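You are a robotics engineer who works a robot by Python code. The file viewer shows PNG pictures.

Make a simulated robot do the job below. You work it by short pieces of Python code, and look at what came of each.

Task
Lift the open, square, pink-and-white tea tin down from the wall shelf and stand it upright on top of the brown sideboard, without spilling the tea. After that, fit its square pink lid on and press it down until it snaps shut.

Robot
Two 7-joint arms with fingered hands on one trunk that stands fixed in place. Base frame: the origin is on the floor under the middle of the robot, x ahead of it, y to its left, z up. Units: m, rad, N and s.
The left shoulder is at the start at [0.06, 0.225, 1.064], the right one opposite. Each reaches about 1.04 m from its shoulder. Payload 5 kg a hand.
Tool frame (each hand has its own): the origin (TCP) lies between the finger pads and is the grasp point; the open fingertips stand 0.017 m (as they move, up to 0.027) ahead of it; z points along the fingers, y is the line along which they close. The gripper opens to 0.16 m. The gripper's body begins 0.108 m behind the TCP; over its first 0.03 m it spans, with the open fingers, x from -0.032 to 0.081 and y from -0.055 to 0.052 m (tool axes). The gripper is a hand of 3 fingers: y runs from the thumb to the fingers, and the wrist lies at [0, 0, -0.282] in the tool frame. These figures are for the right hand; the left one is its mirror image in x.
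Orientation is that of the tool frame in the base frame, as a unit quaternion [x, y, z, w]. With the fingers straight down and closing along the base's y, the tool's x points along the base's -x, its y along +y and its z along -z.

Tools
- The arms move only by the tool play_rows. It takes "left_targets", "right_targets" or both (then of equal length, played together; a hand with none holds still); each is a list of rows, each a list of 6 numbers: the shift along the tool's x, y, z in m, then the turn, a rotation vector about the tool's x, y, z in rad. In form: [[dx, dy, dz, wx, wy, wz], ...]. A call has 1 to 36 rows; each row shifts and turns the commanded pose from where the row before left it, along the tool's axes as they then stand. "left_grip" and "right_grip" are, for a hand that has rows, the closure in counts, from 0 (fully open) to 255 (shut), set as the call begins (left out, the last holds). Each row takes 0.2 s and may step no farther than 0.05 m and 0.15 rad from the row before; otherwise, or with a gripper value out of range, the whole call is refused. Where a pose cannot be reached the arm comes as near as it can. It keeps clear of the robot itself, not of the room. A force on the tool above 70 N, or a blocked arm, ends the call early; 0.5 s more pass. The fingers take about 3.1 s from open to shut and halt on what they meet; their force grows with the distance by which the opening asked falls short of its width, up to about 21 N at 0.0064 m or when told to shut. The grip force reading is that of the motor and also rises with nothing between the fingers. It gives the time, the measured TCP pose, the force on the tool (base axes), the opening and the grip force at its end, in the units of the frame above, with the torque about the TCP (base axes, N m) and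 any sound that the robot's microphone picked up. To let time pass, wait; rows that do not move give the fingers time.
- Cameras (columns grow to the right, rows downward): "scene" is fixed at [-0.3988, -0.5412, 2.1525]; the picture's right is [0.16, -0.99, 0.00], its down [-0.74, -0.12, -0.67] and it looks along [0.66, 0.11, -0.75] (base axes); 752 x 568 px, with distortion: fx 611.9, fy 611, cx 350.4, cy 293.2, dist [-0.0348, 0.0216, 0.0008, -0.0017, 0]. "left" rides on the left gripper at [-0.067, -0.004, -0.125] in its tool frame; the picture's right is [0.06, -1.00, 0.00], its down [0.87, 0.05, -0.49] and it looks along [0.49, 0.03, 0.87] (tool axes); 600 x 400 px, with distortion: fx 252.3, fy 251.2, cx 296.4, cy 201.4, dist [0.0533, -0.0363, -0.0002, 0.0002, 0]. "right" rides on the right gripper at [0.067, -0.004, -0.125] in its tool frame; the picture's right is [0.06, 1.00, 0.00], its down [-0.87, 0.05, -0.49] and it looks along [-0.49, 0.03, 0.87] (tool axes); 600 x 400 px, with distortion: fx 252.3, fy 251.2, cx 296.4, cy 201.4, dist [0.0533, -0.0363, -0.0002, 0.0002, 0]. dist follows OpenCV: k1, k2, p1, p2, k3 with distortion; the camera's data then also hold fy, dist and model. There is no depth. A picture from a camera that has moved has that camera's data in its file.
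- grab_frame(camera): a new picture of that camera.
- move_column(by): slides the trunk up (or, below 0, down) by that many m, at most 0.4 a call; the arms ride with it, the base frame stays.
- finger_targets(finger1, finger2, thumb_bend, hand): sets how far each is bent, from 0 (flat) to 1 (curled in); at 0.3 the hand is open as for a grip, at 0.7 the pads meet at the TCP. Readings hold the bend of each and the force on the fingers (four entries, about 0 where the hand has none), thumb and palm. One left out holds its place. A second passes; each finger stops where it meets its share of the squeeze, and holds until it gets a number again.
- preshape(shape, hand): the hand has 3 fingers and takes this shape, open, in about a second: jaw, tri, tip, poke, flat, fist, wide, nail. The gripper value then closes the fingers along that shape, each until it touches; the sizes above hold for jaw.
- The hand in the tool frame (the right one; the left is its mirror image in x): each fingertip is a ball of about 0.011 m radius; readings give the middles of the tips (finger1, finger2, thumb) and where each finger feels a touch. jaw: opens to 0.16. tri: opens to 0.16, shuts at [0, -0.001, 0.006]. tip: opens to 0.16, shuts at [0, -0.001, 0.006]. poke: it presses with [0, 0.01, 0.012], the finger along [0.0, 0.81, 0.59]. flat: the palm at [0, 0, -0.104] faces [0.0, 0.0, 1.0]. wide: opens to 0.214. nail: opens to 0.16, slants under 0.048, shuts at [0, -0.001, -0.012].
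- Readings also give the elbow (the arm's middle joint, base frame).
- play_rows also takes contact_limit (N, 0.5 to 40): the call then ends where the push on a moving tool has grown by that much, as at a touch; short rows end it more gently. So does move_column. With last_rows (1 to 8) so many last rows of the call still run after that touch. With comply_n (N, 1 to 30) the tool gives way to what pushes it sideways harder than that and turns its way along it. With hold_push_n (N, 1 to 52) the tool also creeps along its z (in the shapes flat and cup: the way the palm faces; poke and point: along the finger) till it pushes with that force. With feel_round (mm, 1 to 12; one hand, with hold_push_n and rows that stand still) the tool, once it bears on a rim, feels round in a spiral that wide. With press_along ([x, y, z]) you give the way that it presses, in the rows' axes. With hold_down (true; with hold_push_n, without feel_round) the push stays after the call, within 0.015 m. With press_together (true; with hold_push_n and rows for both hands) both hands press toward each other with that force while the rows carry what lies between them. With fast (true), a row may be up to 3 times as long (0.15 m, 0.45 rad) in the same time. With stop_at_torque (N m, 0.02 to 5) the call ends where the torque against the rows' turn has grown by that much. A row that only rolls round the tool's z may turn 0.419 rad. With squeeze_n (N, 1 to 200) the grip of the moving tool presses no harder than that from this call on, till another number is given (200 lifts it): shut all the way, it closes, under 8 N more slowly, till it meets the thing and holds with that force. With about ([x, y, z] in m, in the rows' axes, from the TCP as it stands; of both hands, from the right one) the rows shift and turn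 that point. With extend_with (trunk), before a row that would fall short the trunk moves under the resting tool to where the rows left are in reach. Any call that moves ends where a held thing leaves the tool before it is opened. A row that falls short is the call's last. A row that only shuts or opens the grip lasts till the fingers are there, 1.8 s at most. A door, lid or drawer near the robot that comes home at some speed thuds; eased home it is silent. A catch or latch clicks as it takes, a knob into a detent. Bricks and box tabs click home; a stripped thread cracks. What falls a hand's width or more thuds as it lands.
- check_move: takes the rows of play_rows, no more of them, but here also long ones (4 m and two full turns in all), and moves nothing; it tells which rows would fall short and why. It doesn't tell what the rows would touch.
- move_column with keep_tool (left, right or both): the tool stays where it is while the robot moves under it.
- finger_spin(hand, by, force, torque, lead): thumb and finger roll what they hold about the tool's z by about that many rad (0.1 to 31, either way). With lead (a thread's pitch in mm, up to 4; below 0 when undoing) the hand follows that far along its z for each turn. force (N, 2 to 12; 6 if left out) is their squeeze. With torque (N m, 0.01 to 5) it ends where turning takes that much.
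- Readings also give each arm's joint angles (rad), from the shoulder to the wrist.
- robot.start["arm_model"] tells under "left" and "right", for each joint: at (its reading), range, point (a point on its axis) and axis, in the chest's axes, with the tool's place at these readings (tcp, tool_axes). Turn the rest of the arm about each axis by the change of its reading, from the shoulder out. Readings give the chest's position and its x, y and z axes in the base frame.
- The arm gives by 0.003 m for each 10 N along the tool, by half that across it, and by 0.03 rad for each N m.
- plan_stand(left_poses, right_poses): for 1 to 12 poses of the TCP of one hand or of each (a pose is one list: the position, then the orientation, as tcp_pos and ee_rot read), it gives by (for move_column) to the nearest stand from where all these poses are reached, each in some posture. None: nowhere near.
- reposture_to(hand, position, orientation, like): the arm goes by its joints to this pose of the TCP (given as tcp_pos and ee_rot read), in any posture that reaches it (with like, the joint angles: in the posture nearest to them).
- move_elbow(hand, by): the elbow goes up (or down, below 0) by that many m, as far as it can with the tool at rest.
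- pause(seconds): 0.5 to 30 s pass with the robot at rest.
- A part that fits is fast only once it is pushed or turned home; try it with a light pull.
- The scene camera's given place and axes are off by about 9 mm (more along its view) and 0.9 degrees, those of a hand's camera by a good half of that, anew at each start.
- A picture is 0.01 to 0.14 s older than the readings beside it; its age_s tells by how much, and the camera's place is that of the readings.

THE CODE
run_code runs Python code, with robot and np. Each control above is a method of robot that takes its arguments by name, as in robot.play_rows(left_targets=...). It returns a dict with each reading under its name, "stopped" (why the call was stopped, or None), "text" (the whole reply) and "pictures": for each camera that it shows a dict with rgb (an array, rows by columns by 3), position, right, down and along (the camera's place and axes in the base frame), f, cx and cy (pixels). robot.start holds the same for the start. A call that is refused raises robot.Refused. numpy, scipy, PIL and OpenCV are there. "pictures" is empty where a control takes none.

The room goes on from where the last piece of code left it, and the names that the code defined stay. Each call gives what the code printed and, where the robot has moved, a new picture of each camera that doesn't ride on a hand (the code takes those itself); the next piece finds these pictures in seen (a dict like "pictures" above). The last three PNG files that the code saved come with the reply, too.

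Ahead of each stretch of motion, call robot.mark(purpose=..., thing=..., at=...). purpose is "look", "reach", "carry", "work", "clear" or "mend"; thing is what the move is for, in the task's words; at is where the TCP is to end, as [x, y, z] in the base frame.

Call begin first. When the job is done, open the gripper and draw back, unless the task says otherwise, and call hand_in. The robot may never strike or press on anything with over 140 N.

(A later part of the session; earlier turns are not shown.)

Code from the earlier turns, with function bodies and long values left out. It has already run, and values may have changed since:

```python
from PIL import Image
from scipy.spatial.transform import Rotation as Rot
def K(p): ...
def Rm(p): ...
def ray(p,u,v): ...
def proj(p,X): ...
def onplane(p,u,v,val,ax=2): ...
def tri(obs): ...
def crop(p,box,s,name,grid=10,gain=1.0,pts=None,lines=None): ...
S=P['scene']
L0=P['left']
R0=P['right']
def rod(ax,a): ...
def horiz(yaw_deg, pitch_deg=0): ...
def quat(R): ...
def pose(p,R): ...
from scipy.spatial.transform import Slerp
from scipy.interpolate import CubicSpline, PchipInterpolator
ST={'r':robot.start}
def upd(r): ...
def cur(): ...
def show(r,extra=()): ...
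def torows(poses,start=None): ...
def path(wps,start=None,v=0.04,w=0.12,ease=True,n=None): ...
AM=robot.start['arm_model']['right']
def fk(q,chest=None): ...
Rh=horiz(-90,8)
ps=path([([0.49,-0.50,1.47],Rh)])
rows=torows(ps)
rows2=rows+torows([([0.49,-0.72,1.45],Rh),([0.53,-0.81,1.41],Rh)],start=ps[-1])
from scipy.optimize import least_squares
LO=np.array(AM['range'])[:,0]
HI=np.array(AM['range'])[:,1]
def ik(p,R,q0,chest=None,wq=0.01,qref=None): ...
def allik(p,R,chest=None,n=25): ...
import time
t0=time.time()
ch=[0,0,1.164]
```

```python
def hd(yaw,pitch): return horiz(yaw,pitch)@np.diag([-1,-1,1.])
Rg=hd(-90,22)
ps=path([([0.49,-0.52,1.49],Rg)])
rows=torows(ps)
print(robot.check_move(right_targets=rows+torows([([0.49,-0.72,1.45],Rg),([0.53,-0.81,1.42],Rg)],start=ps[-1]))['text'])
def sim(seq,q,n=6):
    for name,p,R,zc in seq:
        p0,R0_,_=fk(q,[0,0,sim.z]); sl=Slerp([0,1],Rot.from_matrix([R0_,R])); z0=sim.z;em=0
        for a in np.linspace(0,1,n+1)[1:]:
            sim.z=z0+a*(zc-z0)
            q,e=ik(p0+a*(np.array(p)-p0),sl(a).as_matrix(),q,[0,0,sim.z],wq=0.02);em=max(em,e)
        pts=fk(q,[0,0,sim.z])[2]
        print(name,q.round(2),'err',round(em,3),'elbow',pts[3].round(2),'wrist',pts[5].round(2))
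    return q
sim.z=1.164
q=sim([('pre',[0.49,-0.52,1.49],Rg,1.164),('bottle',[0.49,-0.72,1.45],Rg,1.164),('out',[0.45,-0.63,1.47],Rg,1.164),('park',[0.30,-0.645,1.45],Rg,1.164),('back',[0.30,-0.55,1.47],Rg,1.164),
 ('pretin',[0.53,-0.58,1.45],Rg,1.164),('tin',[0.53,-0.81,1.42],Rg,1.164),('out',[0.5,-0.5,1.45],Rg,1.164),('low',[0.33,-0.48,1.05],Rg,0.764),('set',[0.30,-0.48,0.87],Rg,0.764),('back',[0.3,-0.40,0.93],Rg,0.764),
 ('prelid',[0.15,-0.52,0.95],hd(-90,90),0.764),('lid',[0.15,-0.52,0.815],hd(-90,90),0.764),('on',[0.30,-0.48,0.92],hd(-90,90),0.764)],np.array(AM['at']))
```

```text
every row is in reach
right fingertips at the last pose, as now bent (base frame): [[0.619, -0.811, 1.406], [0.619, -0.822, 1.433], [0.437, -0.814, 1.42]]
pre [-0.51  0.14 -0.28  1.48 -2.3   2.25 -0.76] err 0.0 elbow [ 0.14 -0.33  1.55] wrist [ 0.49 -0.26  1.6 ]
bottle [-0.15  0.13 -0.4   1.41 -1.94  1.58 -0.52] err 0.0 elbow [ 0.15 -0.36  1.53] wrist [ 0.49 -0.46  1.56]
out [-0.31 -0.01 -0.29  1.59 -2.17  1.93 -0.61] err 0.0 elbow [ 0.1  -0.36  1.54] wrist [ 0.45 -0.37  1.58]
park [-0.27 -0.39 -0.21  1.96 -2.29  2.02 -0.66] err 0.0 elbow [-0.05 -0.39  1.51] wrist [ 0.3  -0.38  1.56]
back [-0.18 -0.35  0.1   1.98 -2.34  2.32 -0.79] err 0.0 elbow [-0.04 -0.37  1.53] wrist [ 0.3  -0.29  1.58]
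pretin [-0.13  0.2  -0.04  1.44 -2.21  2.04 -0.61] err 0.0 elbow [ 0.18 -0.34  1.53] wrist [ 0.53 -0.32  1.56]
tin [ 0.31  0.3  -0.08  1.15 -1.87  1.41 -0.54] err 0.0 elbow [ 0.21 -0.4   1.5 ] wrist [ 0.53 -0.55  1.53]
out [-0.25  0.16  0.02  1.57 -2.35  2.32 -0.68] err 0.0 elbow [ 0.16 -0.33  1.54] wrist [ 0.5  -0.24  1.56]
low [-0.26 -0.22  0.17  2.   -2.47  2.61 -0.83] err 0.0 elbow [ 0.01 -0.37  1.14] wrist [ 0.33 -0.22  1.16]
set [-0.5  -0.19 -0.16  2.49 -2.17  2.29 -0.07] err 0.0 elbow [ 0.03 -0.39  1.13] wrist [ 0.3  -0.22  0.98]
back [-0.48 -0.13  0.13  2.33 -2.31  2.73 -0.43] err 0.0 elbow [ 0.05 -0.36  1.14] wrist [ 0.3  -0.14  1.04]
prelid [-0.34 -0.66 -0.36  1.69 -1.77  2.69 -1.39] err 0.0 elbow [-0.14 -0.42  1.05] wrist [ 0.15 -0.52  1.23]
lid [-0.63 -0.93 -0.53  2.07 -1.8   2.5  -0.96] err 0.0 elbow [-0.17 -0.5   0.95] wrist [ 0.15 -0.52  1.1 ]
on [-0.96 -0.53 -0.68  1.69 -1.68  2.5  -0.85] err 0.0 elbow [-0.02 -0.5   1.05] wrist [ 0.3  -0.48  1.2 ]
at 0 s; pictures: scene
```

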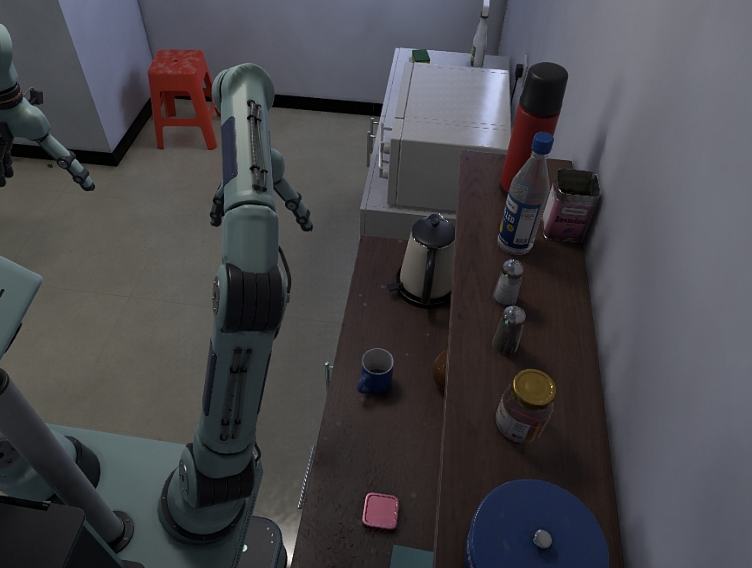

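```python
def snap(c='right'):
    r=robot.grab_frame(camera=c); p=r['pictures'][c]; return p
def go(wps,v=0.04,w=0.12,ease=True,n=None,tail=0,check=True,**kw):
    ps=path(wps,v=v,w=w,ease=ease,n=n); rows=torows(ps)+[[0.]*6]*tail
    assert len(rows)<=36,len(rows)
    if check:
        t=robot.check_move(right_targets=rows)['text']
        if not t.startswith('every row'): raise RuntimeError(t)
    r=robot.play_rows(right_targets=rows,**kw); upd(r); return r
robot.mark(purpose='reach',thing='bottle in front of the tea tin',at=[0.49,-0.50,1.48])
r=go([([0.49,-0.50,1.48],Rg)],right_grip=55);show(r,['right_fingertips'])
R1=snap();S1=snap('scene')
def up(p,name,s=2,gain=1.4):
    a=255*(p['rgb']/255.)**(1/gain)
    Image.fromarray(a.astype(np.uint8)).rotate(180).resize((600*s,400*s),Image.BICUBIC).save(name)
crop(R1,(0,0,600,400),2,'a.png',grid=20,gain=1.4)
print({k:v for k,v in R1.items() if k!='rgb'})
```

```text
stopped None
t 4.1
right_tcp_pos [0.4887, -0.5, 1.4816]
right_ee_rot [0.587, 0.586, -0.397, 0.394]
right_wrist_force [-0.8, -0.2, 0.9]
right_moment [-0.02, -0.01, 0.01]
right_gripper_width 0.1233
right_grip_force 0.1
right_finger forces [0.0, 0.0, 0.1, 0.1, 0.0, 0.0]
right_joint angles [-0.637, 0.227, -0.363, 1.141, -2.429, 2.398, -1.124]
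right_elbow [0.1683, -0.2974, 1.4443]
chest position [-0.0006, -0.0008, 1.0644]
right_fingertips [[0.0148, 0.0731, 0.0059], [-0.0143, 0.0735, 0.0063], [-0.0003, -0.0746, 0.005]]
  + right joints allow a turn about the tool's z of [4.363, -1.92]
{'position': array([ 0.4862, -0.3599,  1.4665]), 'right': array([ 0.9979,  0.0206, -0.0615]), 'down': array([0.0584, 0.1274, 0.9902]), 'along': array([ 0.0283, -0.9916,  0.1259]), 'f': 252.3, 'cx': 296.4, 'cy': 201.4, 'fy': 251.2, 'dist': array([ 0.0533, -0.0363, -0.0002,  0.0002,  0.    ]), 'model': 'radial', 'age_s': 0.068}
at 4 s; pictures: scene, a.png
```

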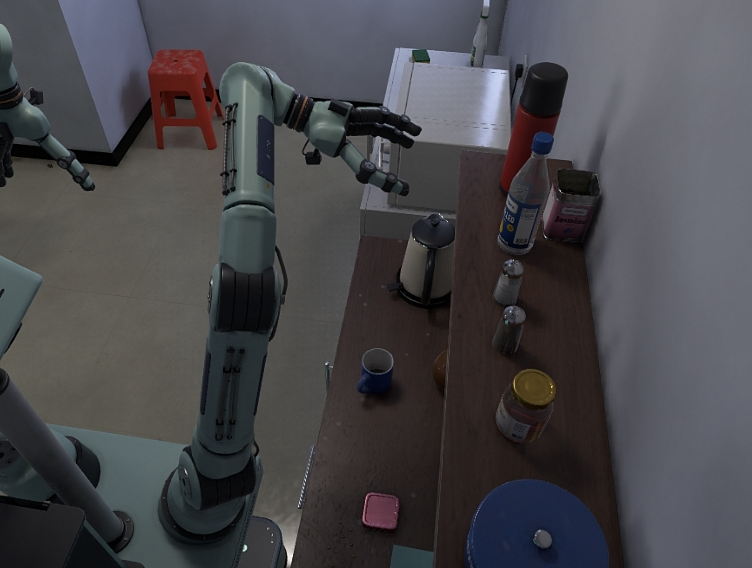

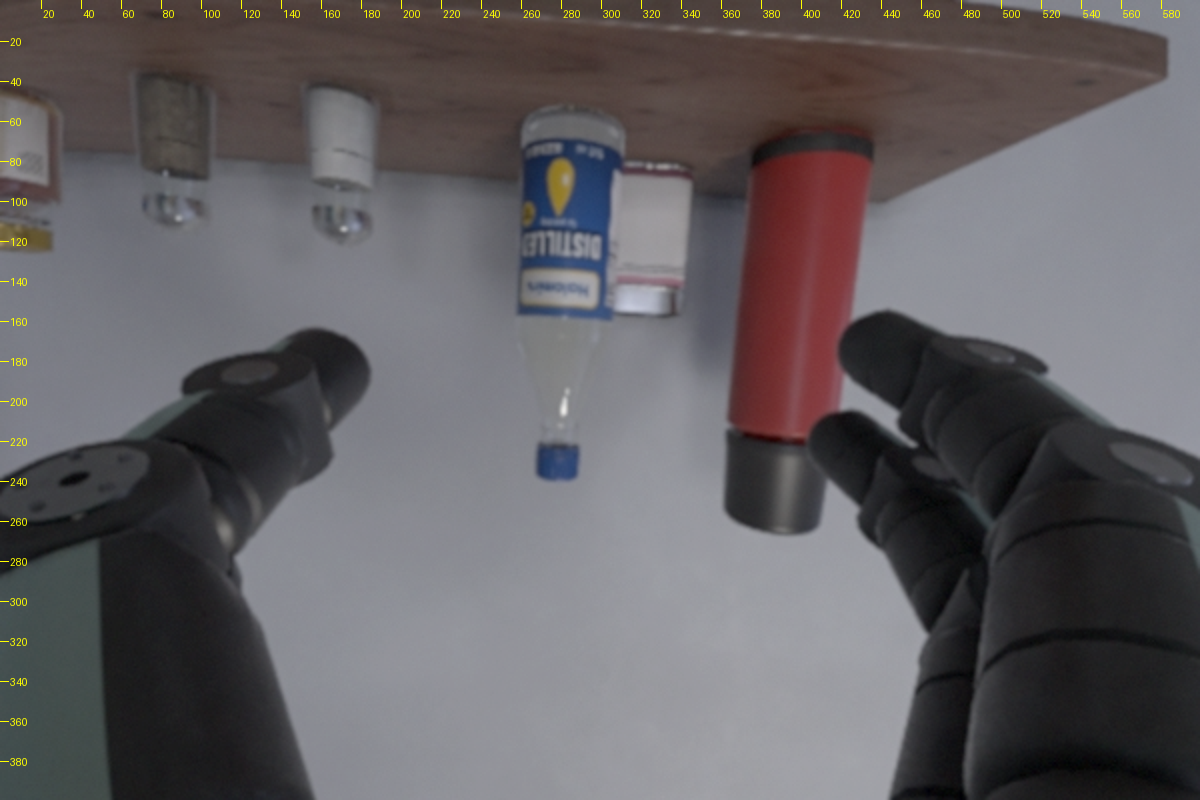

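```python
crop(R1,(240,30,450,280),5,'a.png',gain=1.4)
crop(R1,(0,0,220,140),5,'b.png',gain=1.4)
crop(S1,(370,100,570,370),4,'c.png',gain=1.4)
def tips(r):
    p=np.array(r['right_tcp_pos']);R=Rot.from_quat(r['right_ee_rot']).as_matrix()
    return p+np.array(r['right_fingertips'])@R.T
T1=tips(ST['r']);r1=ST['r']
print(T1,proj(S1,T1),proj(R1,T1))
```

```text
[[ 0.5618 -0.5002  1.4655]
 [ 0.5622 -0.5115  1.4923]
 [ 0.4141 -0.5045  1.4802]] [[409.4734 157.5256]
 [416.597  145.9727]
 [404.53   201.5977]] [[427.7451 175.2944]
 [412.8056 218.7784]
 [161.1348 185.2871]]
at 4 s; pictures: a.png, b.png, c.png
```

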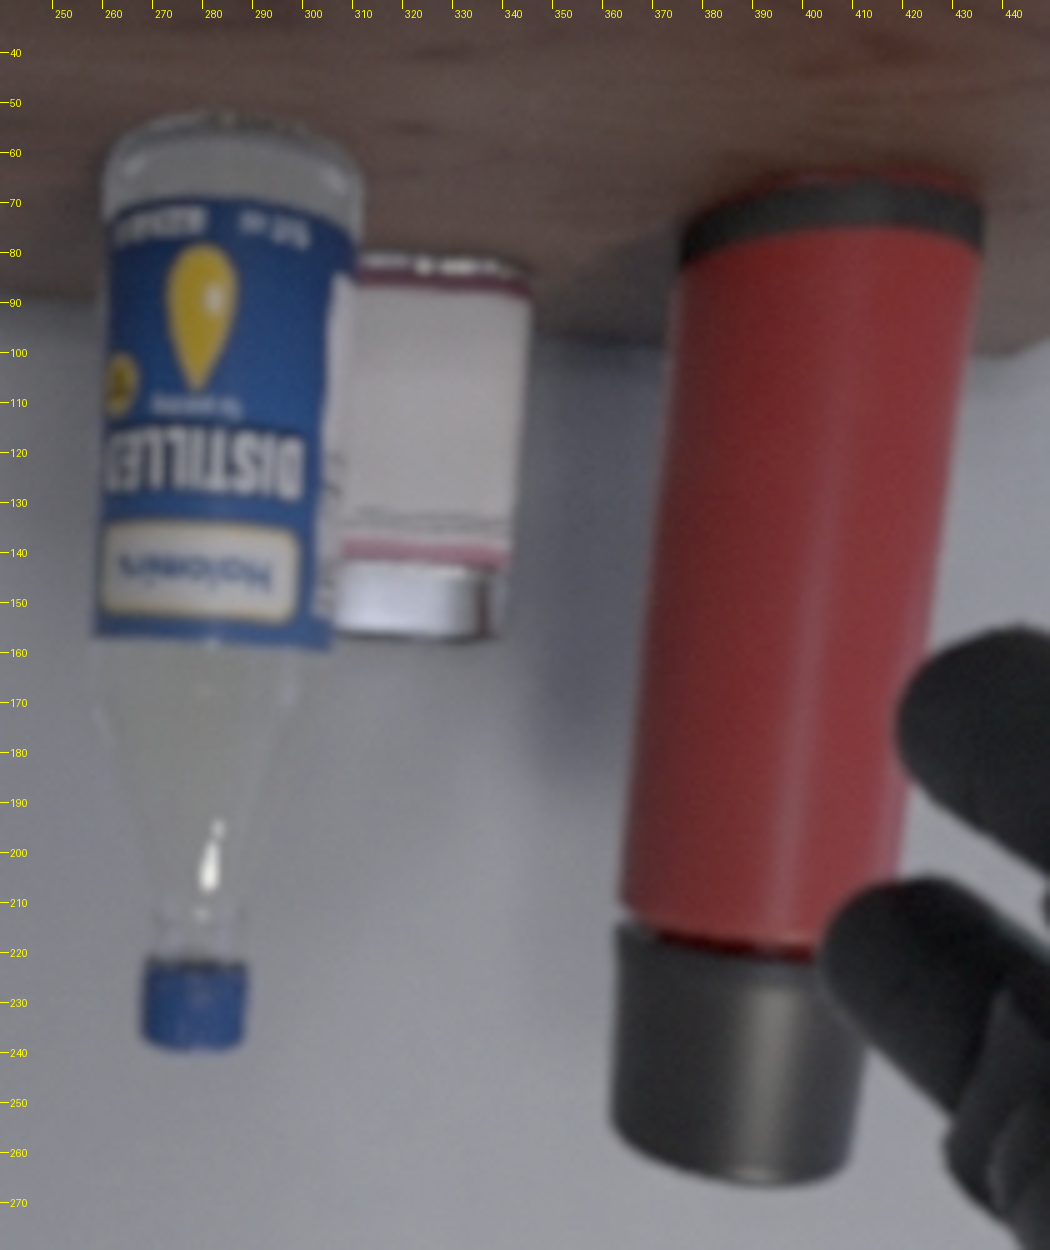

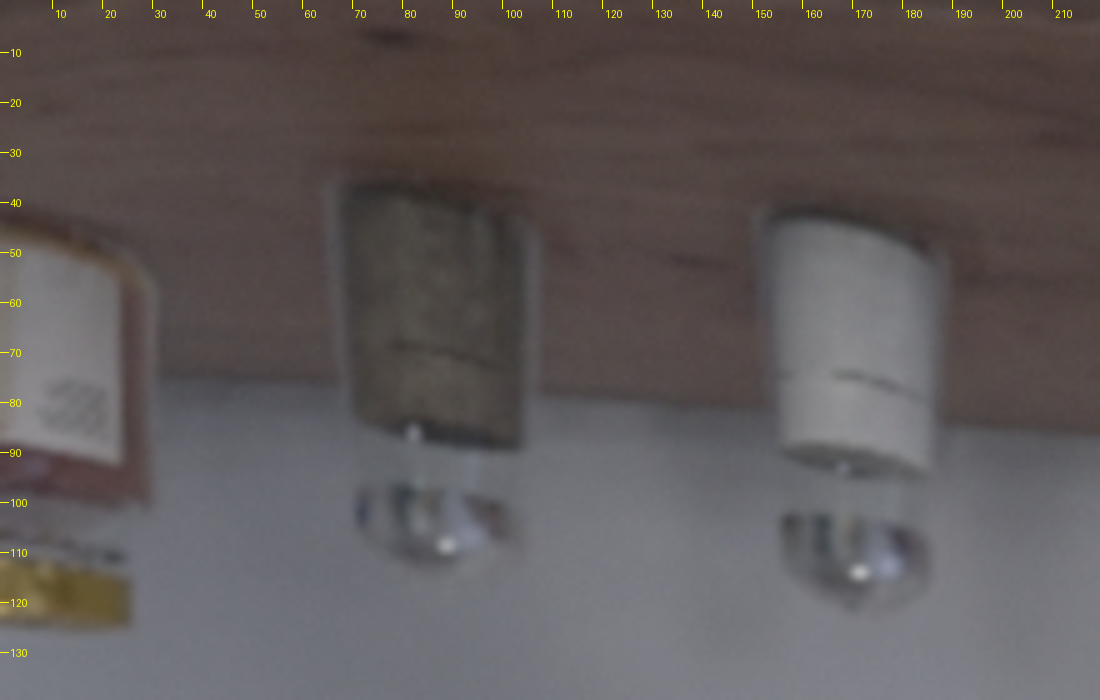

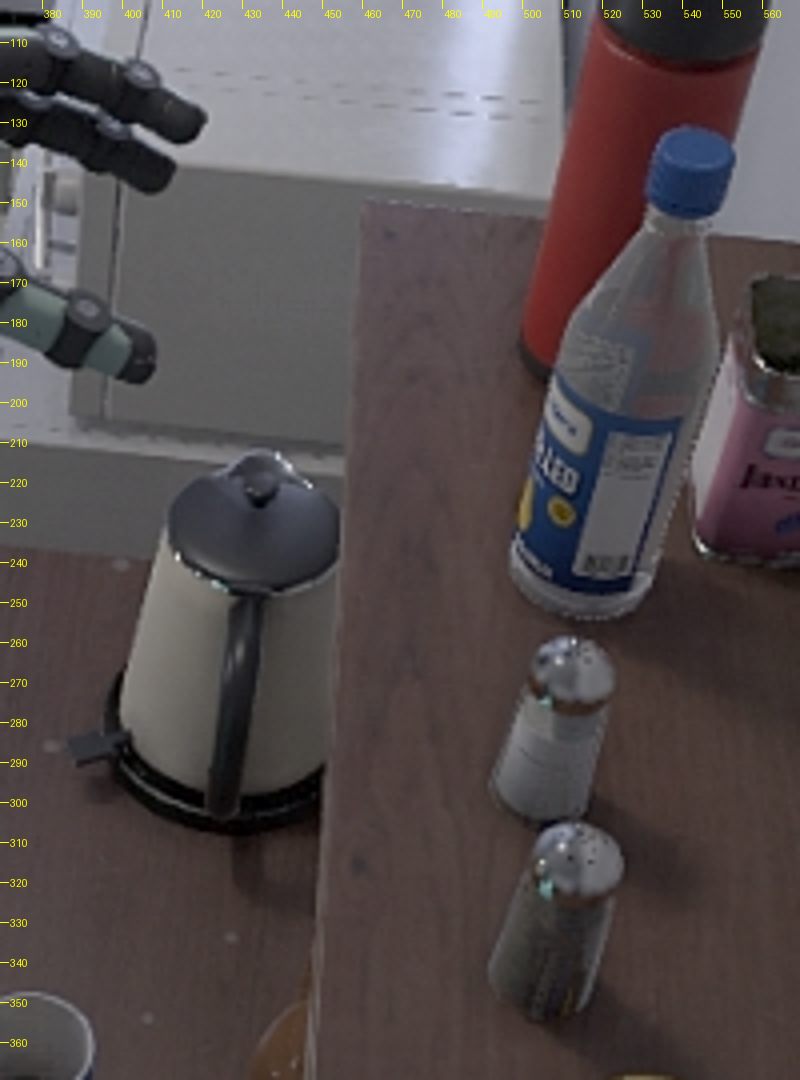

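```python
Ss=[snap('scene') for i in range(6)]
Sa=dict(Ss[0]);Sa['rgb']=np.mean([s['rgb'] for s in Ss],0)
def enh(p,box,s,name,grid=10,lo=None,hi=None,pts=None,lines=None):
    q=dict(p);a=p['rgb'].astype(float);c=a[box[1]:box[3],box[0]:box[2]]
    lo=np.percentile(c,1) if lo is None else lo;hi=np.percentile(c,97) if hi is None else hi
    q['rgb']=((a-lo)/(hi-lo)*255).clip(0,255);crop(q,box,s,name,grid,pts=pts,lines=lines)
enh(Sa,(290,225,460,510),4,'a.png',lo=15,hi=90)
enh(S,(60,150,330,250),5,'b.png',pts=proj(S,np.r_[tips(robot.start),np.array(robot.start['left_tcp_pos'])+np.array(robot.start['left_fingertips'])@Rot.from_quat(robot.start['left_ee_rot']).as_matrix().T]))
enh(R1,(400,0,600,120),6,'c.png')
```

```text
at 4 s; pictures: a.png, b.png, c.png
```

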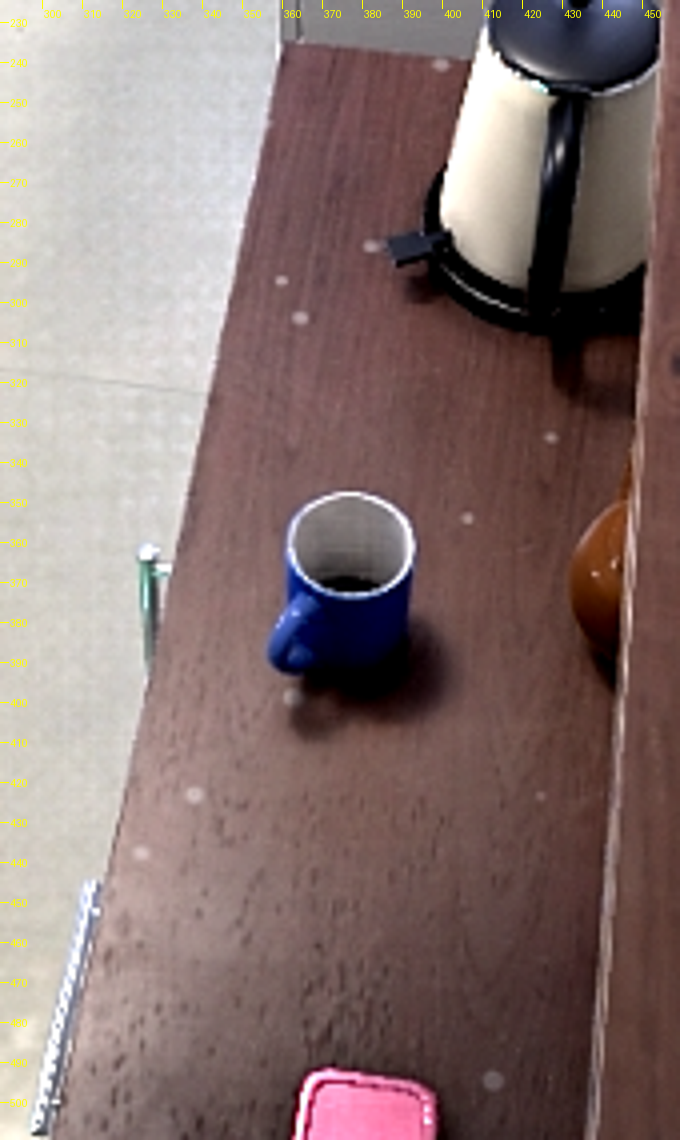

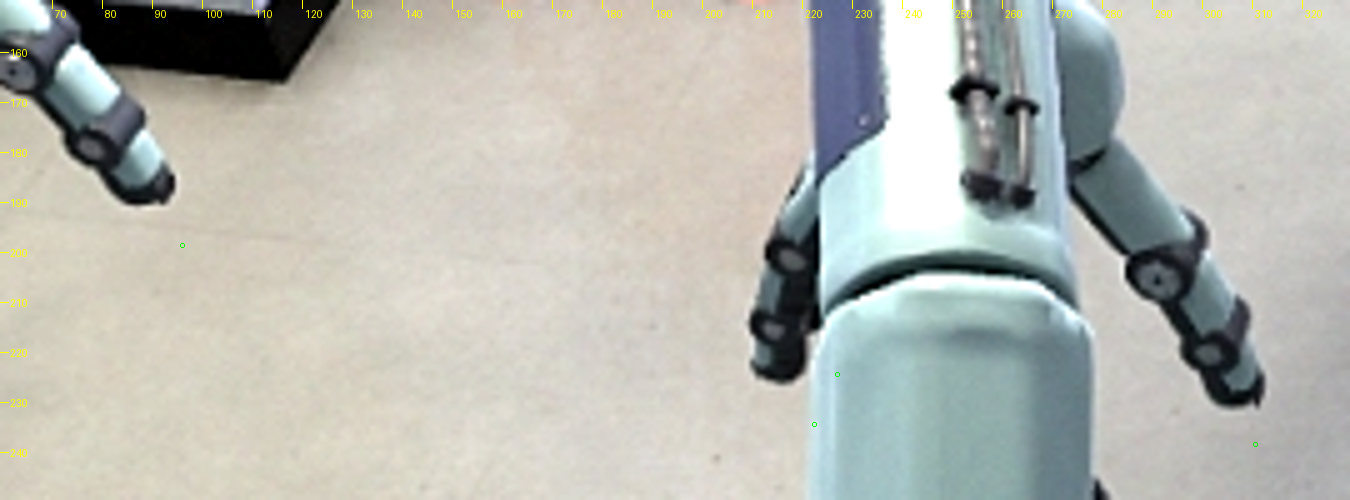

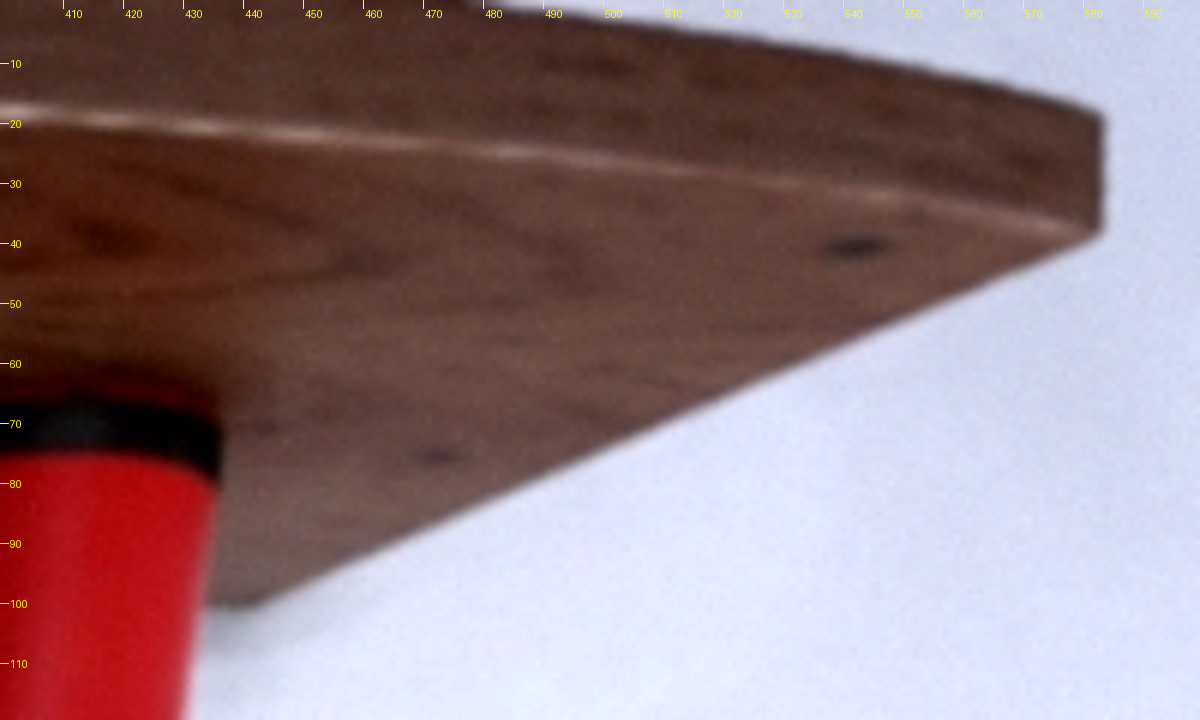

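```python
def corr(p,c):
    q=dict(p);R=Rm(p);U,_,Vt=np.linalg.svd(R);R=U@Vt
    q['position']=np.array(p['position'])+R.T@c[3:]
    R2=Rot.from_rotvec(c[:3]).as_matrix()@R
    q['right'],q['down'],q['along']=R2;return q
V={'S':(S,'s'),'R0':(R0,'r'),'L0':(L0,'l'),'R1':(R1,'r')}
# name: (plane, {view:(u,v)})
PT={
'cap':(None,{'S':(543.5,136.3),'R1':(278.2,237.8)}),
'shF':('sh',{'S':(460.5,150.3),'R1':(583,38.2)}),
'shB':('sh',{'S':(571.5,160.5),'R1':(441.5,100.5)}),
'k1':('sh',{'S':(459,315.5),'R1':(77.5,7)}),
'k2':('sh',{'S':(467,158),'R1':(542,40.7)}),
'salt':(None,{'S':(513,263),'R1':(171,121)}),
'pep':(None,{'S':(515,310),'R1':(87,114)}),
'a':('sb',{'S':(399.8,240.5),'R0':(205.5,254.5)}),
'b':('sb',{'S':(382.5,286),'R0':(208.5,202)}),
'c':('sb',{'S':(427.2,333.8),'R0':(143.7,145.5)}),
'd':('sb',{'S':(406.3,354),'R0':(157.5,115)}),
'e':('sb',{'S':(360,294.6),'R0':(229.2,189.5)}),
'f':('sb',{'S':(364.5,303.8),'R0':(221.5,178.5)}),
'g':('sb',{'S':(412.7,494.5),'L0':(580,183)}),
'h':('sb',{'S':(338,423),'L0':(533.5,135.5)}),
'i':('sb',{'S':(324.7,437.7),'L0':(518,151.5)}),
'j':('sb',{'S':(362.3,398.8),'L0':(563,105),'R0':(190,40.5)}),
'k':('sb',{'S':(424.6,423.3),'R0':(104,9.5)}),
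'cor':('sb',{'S':(359.5,235),'R0':(245.7,257.7)}),
'mug':(None,{'S':(377.3,360.5),'R0':(160,71.5)}),
'lid':(None,{'S':(380.3,510),'L0':(556.5,201.3)}),
}
Lt=np.array(robot.start['left_tcp_pos'])+np.array(robot.start['left_fingertips'])@Rot.from_quat(robot.start['left_ee_rot']).as_matrix().T
T0=tips(robot.start)
KN=[('S',T1[0],(407.5,142.3),1.2),('S',T1[1],(415,129.7),1.2),('S',T1[2],(402.5,189.5),1.2),('S',T0[2],(306,224.5),1.2),('S',Lt[2],(88,184.5),1.2),('S',T0[0],(215,220),1.5),
 ('R1',T1[0],(438,174),5),('R1',T1[1],(421,221),5),('R1',T1[2],(163,186),5)]
def BA(verbose=True):
    names=list(PT)
    X0=[tri([(V[v][0],*uv) for v,uv in PT[n][1].items()])[0] for n in names]
    def unpack(x): return {'s':x[0:6],'r':x[6:12],'l':x[12:18]},{'sb':x[18],'sh':x[19]},x[20:].reshape(-1,3)
    def res(x):
        C,Z,X=unpack(x);VV={k:corr(p,C[c]) for k,(p,c) in V.items()};o=[]
        for n,Xi in zip(names,X):
            for v,uv in PT[n][1].items(): o+=list((proj(VV[v],Xi)[0]-uv)/0.7)
            if PT[n][0]: o.append((Xi[2]-Z[PT[n][0]])/0.0005)
        for v,Xk,uv,s in KN: o+=list((proj(VV[v],Xk)[0]-uv)/s)
        o+=list(C['s']/[.012,.012,.012,.007,.007,.012])+list(C['r']/[.007,.007,.007,.004,.004,.006])+list(C['l']/[.007,.007,.007,.004,.004,.006])
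        return np.array(o)
    s=least_squares(res,np.r_[np.zeros(18),0.8,1.33,np.ravel(X0)],loss='soft_l1',f_scale=2)
    C,Z,X=unpack(s.x);VV={k:corr(p,C[c]) for k,(p,c) in V.items()}
    sd=np.sqrt(np.diag(np.linalg.inv(s.jac.T@s.jac)))
    if verbose:
        print(C,Z,'sd',sd[:20])
        for n,Xi in zip(names,X): print(n,Xi,[(proj(VV[v],Xi)[0]-uv).round(1).tolist() for v,uv in PT[n][1].items()])
        for v,Xk,uv,s_ in KN: print(v,(proj(VV[v],Xk)[0]-uv).round(1))
    return C,Z,dict(zip(names,X)),VV
C,Z,X,VV=BA()
```

```text
{'s': array([ 0.0154, -0.0081,  0.0012, -0.0028,  0.006 ,  0.0169]), 'r': array([ 0.0023,  0.0012, -0.0028, -0.002 , -0.0007,  0.0052]), 'l': array([-0.0004, -0.0007, -0.0042,  0.0006,  0.0008, -0.0027])} {'sb': np.float64(0.7944470142593824), 'sh': np.float64(1.3285636053012482)} sd [0.0026 0.0038 0.0025 0.0046 0.0034 0.005  0.0033 0.0036 0.0023 0.0016
 0.0015 0.0016 0.0051 0.0042 0.0052 0.0036 0.0036 0.0051 0.0044 0.0017]
cap [ 0.471  -0.7198  1.5671] [[0.0, 0.1], [0.1, 0.1]]
shF [ 0.7504 -0.6102  1.3284] [[-0.4, -0.7], [-0.2, 0.1]]
shB [ 0.7528 -0.8517  1.3284] [[-0.3, -0.1], [-0.1, 0.7]]
k1 [ 0.2777 -0.6263  1.3289] [[0.6, -0.0], [-0.0, -0.6]]
k2 [ 0.7213 -0.6264  1.3286] [[0.1, 0.3], [0.1, -0.0]]
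salt [ 0.3303 -0.6993  1.4165] [[0.2, -0.3], [-0.1, -0.2]]
pep [ 0.2287 -0.6996  1.4155] [[-0.5, 0.6], [0.3, 0.3]]
a [ 0.995  -0.4886  0.7945] [[0.2, 0.1], [0.2, 0.0]]
b [ 0.7971 -0.4576  0.7945] [[0.2, 0.0], [0.2, -0.1]]
c [ 0.6419 -0.5994  0.7945] [[-0.0, 0.1], [0.0, 0.1]]
d [ 0.5651 -0.5493  0.7945] [[0.1, 0.2], [0.1, 0.1]]
e [ 0.7536 -0.3968  0.7944] [[0.1, -0.0], [0.1, -0.0]]
f [ 0.7212 -0.4148  0.7945] [[0.1, 0.0], [0.1, -0.0]]
g [ 0.1806 -0.6004  0.7945] [[-0.1, 0.2], [0.1, -0.3]]
h [ 0.3335 -0.4029  0.7944] [[-0.1, 0.1], [0.1, -0.0]]
i [ 0.2899 -0.3776  0.7944] [[-0.2, -0.1], [0.3, 0.2]]
j [ 0.4103 -0.4512  0.7944] [[-0.5, 0.1], [0.0, -0.3], [-0.3, -0.0]]
k [ 0.3663 -0.613   0.7944] [[-0.1, -0.1], [-0.1, -0.1]]
cor [ 1.0008 -0.3604  0.7945] [[0.3, -0.2], [0.3, -0.3]]
mug [ 0.465  -0.479   0.8917] [[-0.3, 0.2], [-0.2, 0.2]]
lid [ 0.1292 -0.5335  0.8107] [[0.5, -0.4], [-0.6, 0.5]]
S [-0.3  0.3]
S [-0.5  1.1]
S [-0.2 -2.4]
S [0.4 0.5]
S [-0.4 -0.4]
S [1.7 1. ]
R1 [-0.9  0.5]
R1 [-0.2 -1.4]
R1 [-2.9 -0.3]
at 4 s; pictures: none, as the robot has not moved
```

```python
zs=Z['sh'];zb=Z['sb']
Sc=corr(Sa,C['s']);R1c=VV['R1']
def circ(c,r,z): a=np.linspace(0,2*np.pi,49);return np.c_[c[0]+r*np.cos(a),c[1]+r*np.sin(a),np.full(49,z)]
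def rsq(c,w,yaw,z,rc=0.012,n=6):
    o=[]
    for k in range(4):
        a0=k*np.pi/2;cc=(w/2-rc)*np.sqrt(2)*np.array([np.cos(a0+np.pi/4),np.sin(a0+np.pi/4)])
        for a in np.linspace(a0,a0+np.pi/2,n): o.append(cc+rc*np.array([np.cos(a),np.sin(a)]))
    o=np.array(o+[o[0]])@np.array([[np.cos(yaw),np.sin(yaw)],[-np.sin(yaw),np.cos(yaw)]])
    return np.c_[o+np.array(c[:2]),np.full(len(o),z)]
for u,v in [(260,75),(311.5,75),(258,155),(306,158)]: print('bottle',onplane(R1c,u,v,-0.72,1))
print('thermos',tri([(Sc,548.3,71.5),(R1c,386,255)]))
for u,v in [(375,80),(436,78),(363,210),(419,205)]: print('thermos',onplane(R1c,u,v,-0.72,1))
for u,v in [(312,79.5),(340,81)]: print('tin base front',onplane(R1c,u,v,zs))
for u,v in [(549,240),(579,243)]: print('tin base near',onplane(Sc,u,v,zs))
for u,v in [(346,88),(341.5,142),(339,156),(315,157),(315,142)]: print('tin',onplane(R1c,u,v,-0.775,1))
for u,v in [(565,193),(594,195.5),(561,168.5),(592,171.5),(557.5,180),(598.5,184)]: print('rim',onplane(Sc,u,v,1.446))
print('jar',onplane(Sc,534,387.5,zs+.11))
tc=[0.519,-0.808];tw=0.074
M=[rsq(tc,tw,0,zs),rsq(tc,tw,0,zs+.097),rsq(tc,tw-.003,0,zs+.118),circ(X['cap'],.033,zs),circ(X['cap'],.033,zs+.13)]
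crop(Sc,(490,120,620,270),8,'b.png',gain=1.5,lines=[proj(Sc,m) for m in M])
crop(R1c,(240,30,400,190),7,'a.png',gain=1.4,lines=[proj(R1c,m) for m in M])
```

```text
bottle [ 0.4364 -0.72    1.3474]
bottle [ 0.504  -0.72    1.3429]
bottle [ 0.4374 -0.72    1.4509]
bottle [ 0.5037 -0.72    1.451 ]
thermos (array([ 0.635 , -0.7322,  1.5895]), [0.0014, 0.0014])
thermos [ 0.5884 -0.72    1.3441]
thermos [ 0.6688 -0.72    1.337 ]
thermos [ 0.5897 -0.72    1.5196]
thermos [ 0.6682 -0.72    1.508 ]
tin base front [ 0.5085 -0.7795  1.3286]
tin base front [ 0.5517 -0.7781  1.3286]
tin base near [ 0.4905 -0.7883  1.3286]
tin base near [ 0.4917 -0.8447  1.3286]
tin [ 0.5613 -0.775   1.3391]
tin [ 0.5614 -0.775   1.4203]
tin [ 0.5593 -0.775   1.4423]
tin [ 0.521  -0.775   1.4461]
tin [ 0.5194 -0.775   1.4227]
rim [ 0.4878 -0.787   1.446 ]
rim [ 0.4895 -0.8373  1.446 ]
rim [ 0.5578 -0.7851  1.446 ]
rim [ 0.5585 -0.841   1.446 ]
rim [ 0.5225 -0.7763  1.446 ]
rim [ 0.5236 -0.8488  1.446 ]
jar [ 0.078  -0.7178  1.4386]
at 4 s; pictures: b.png, a.png
```

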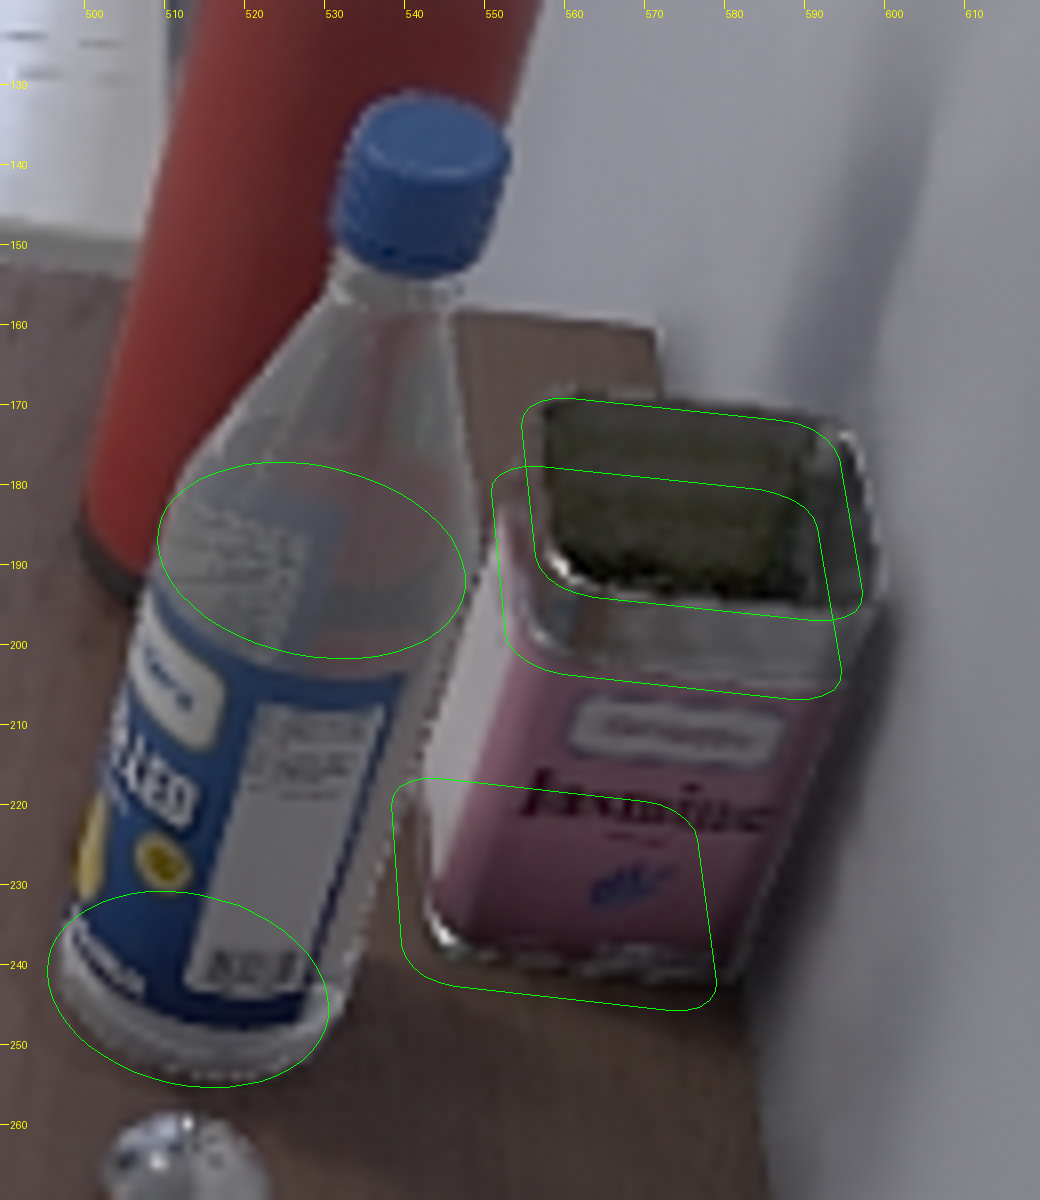

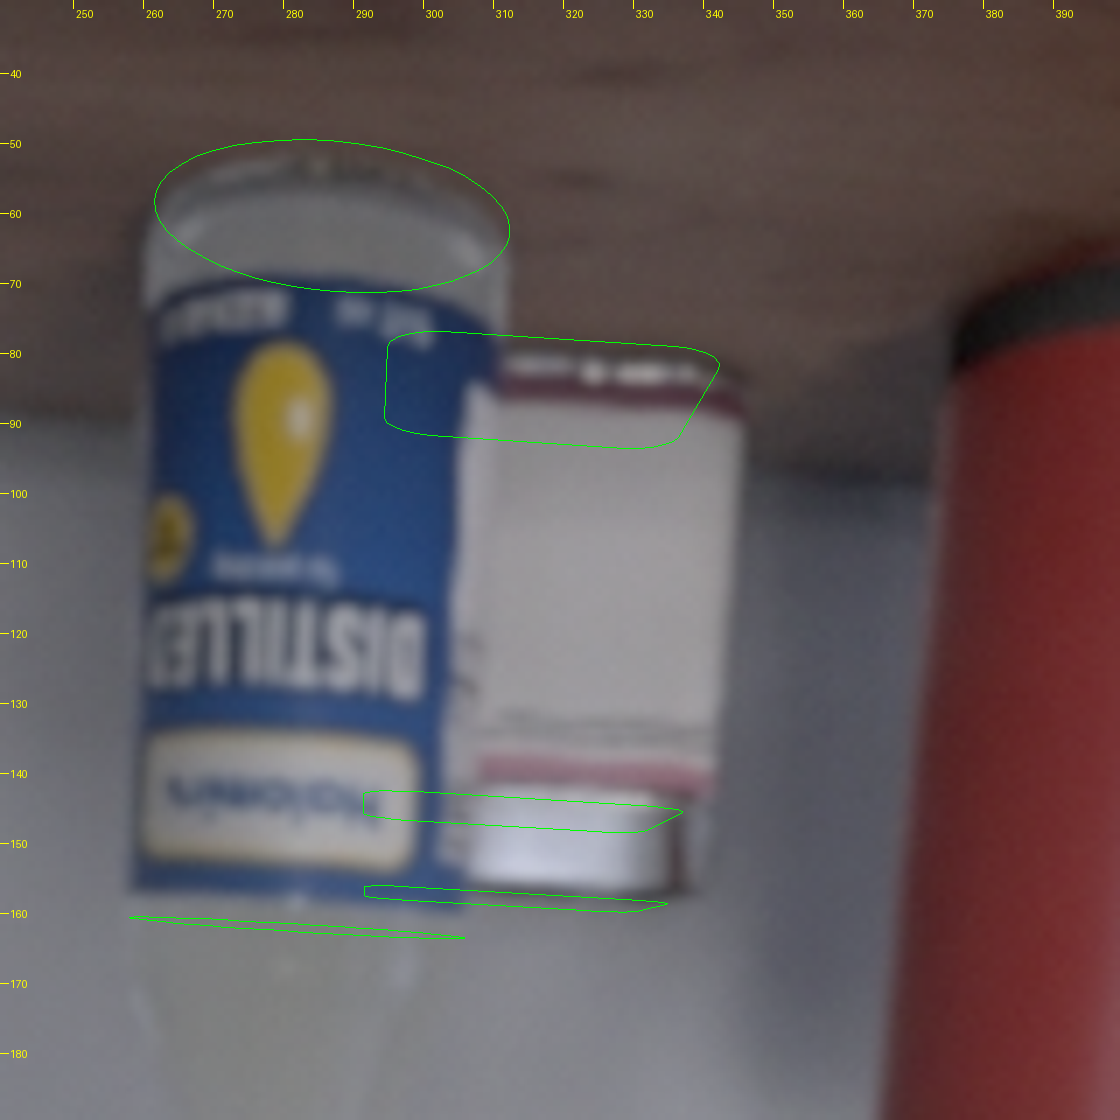

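```python
PB=np.array([0.471,-0.721,1.427])
robot.mark(purpose='reach',thing='bottle in front of the tea tin',at=PB.tolist())
r=go([([0.473,-0.62,1.44],Rg),(PB,Rg)],v=0.03,right_grip=70);show(r,['right_fingertips'])
R2=snap();S2=snap('scene');r2=r
crop(R2,(0,0,600,400),2,'a.png',grid=20,gain=1.4)
crop(S2,(380,100,620,300),5,'b.png',gain=1.6)
```

```text
stopped None
t 6.6
right_tcp_pos [0.4734, -0.7201, 1.4265]
right_ee_rot [0.586, 0.586, -0.394, 0.397]
right_wrist_force [0.1, 0.0, 0.0]
right_moment [-0.05, 0.0, 0.0]
right_gripper_width 0.1135
right_grip_force 0.1
right_finger forces [0.1, 0.1, 0.0, 0.1, 0.0, 0.0]
right_joint angles [-0.213, 0.122, -0.415, 1.204, -1.943, 1.672, -0.766]
right_elbow [0.1452, -0.3593, 1.437]
chest position [-0.0006, -0.0007, 1.0644]
right_fingertips [[0.0159, 0.0683, 0.0062], [-0.0149, 0.0679, 0.0056], [0.0002, -0.0697, 0.0052]]
  + right joints allow a turn about the tool's z of [3.665, -2.094]
at 7 s; pictures: scene, a.png, b.png
```

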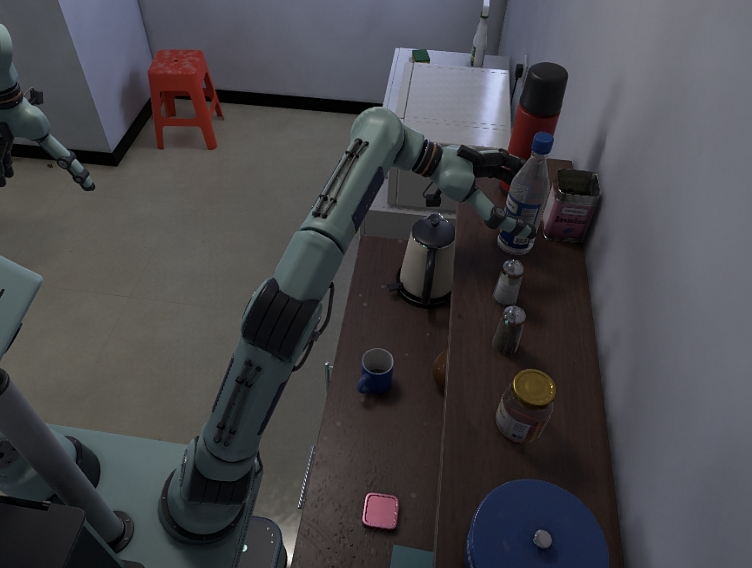

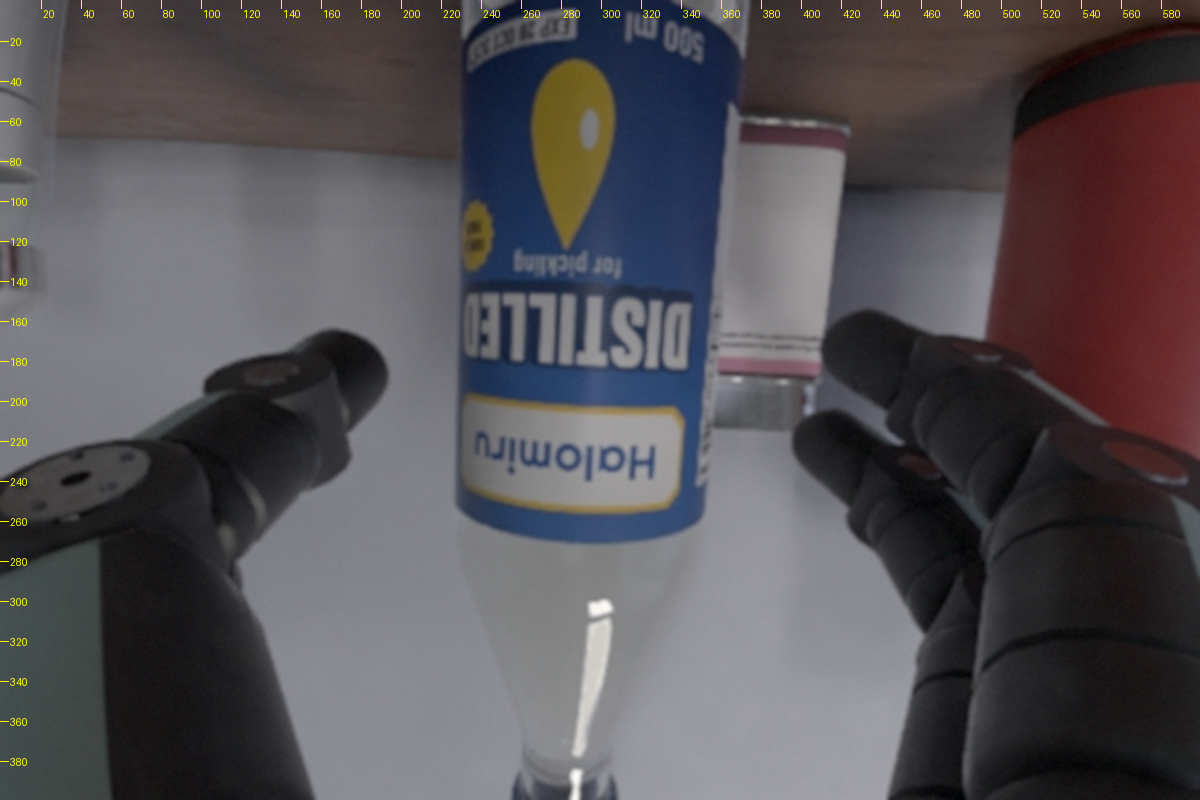

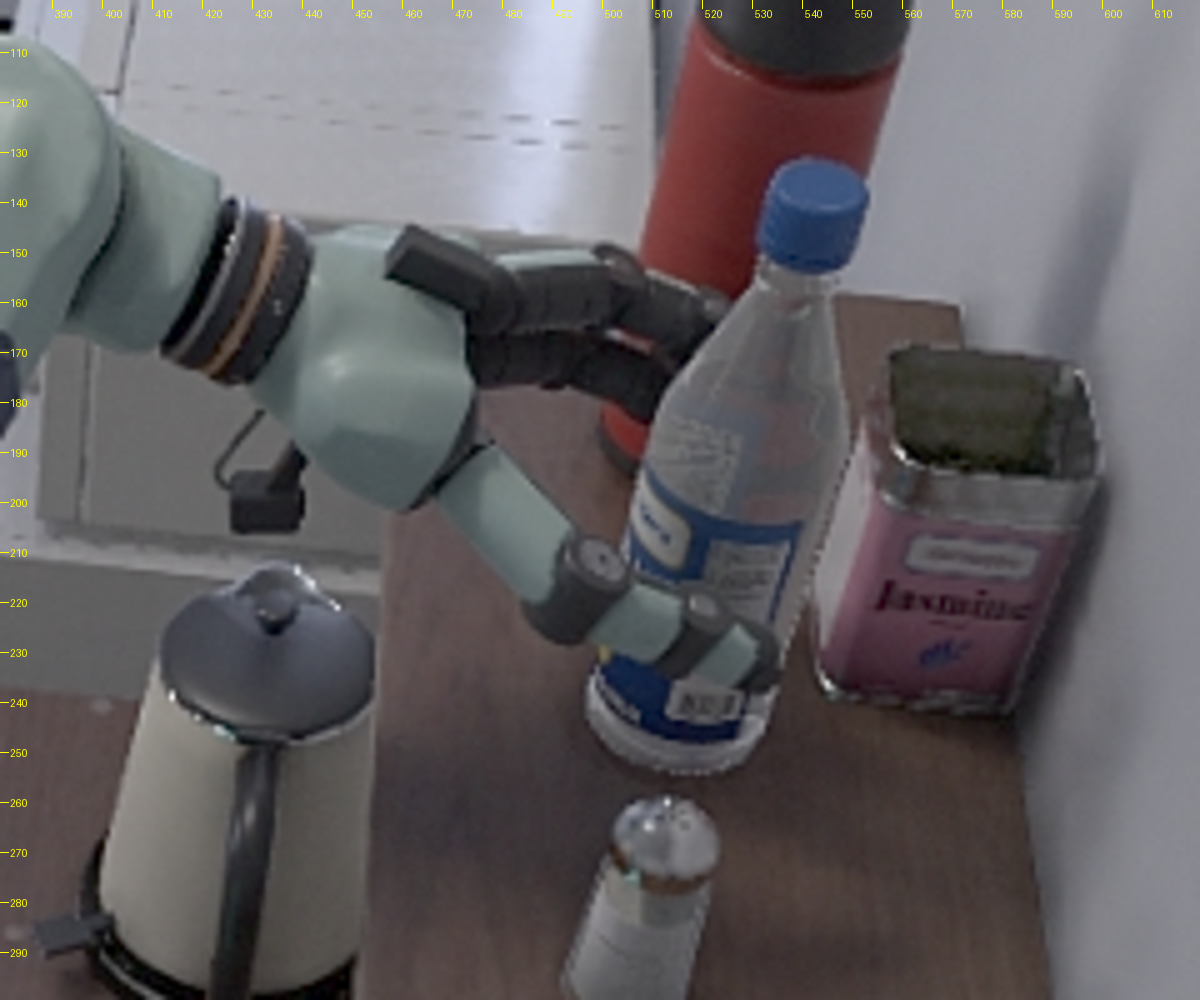

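```python
R2c=corr(R2,C['r']);S2c=corr(S2,C['s'])
def totool(p,r):
    t=np.array(r['right_tcp_pos']);R=Rot.from_quat(r['right_ee_rot']).as_matrix()
    q=dict(p);q['position']=R.T@(np.array(p['position'])-t)
    for k in ['right','down','along']: q[k]=R.T@np.array(p[k])
    return q
Rt=totool(R2c,r2);St=totool(S2c,r2)
print('thumb mid',onplane(Rt,37,238,0.013,0),onplane(St,500,210.5,-0.013,0))
print('thumb dist',onplane(Rt,135,186,0.011,0),onplane(St,520.5,220.5,-0.011,0))
print('finger mid',onplane(Rt,573,229,0.028,0),onplane(St,504,152,-0.028,0))
print('finger dist',onplane(Rt,487,174,0.026,0))
print('start thumb mid',onplane(totool(VV['R0'],robot.start),70,231,0.013,0),onplane(totool(VV['R0'],robot.start),560,226,0.028,0))
def cyl(obs,x0):
    def f(x):
        o=[]
        for p,u,v in obs:
            d=ray(p,u,v)[:2];d/=np.linalg.norm(d);e=x[:2]-p['position'][:2];o.append(abs(d[0]*e[1]-d[1]*e[0])-x[2])
        return np.array(o)*1000
    s=least_squares(f,x0);return s.x,s.fun.round(1)
print(cyl([(R2c,230,60),(R2c,371,50),(R2c,227.5,250),(R2c,352.5,255),(R1c,260,75),(R1c,311.5,75),(R1c,258,155),(R1c,306,158),(S2c,497,236),(S2c,536.5,228)],[.47,-.72,.033]))
print(cyl([(R2c,506,65),(R2c,493,160),(R1c,375,80),(R1c,436,78),(R1c,363,210),(R1c,419,205),(S2c,500,182),(S2c,512,125),(S2c,556,122)],[.63,-.72,.038]))
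```

```text
thumb mid [ 0.013  -0.081  -0.0584] [-0.013  -0.0685 -0.0593]
thumb dist [ 0.011  -0.0744 -0.0175] [-0.011  -0.0681 -0.0181]
finger mid [ 0.028   0.0745 -0.0618] [-0.028   0.0765 -0.059 ]
finger dist [ 0.026   0.0794 -0.0179]
start thumb mid [ 0.013  -0.0742 -0.0544] [ 0.028   0.0696 -0.0613]
(array([ 0.4703, -0.7199,  0.0333]), array([ 0.6,  0.4,  0.7,  0.1,  0.3,  0.4, -0.7,  0.1, -1.1, -0.7]))
(array([ 0.6313, -0.7302,  0.0376]), array([ 0.4, -0.1,  0.6,  0.4, -0.6, -0.2, -1.5,  1.4, -0.3]))
at 7 s; pictures: none, as the robot has not moved
```

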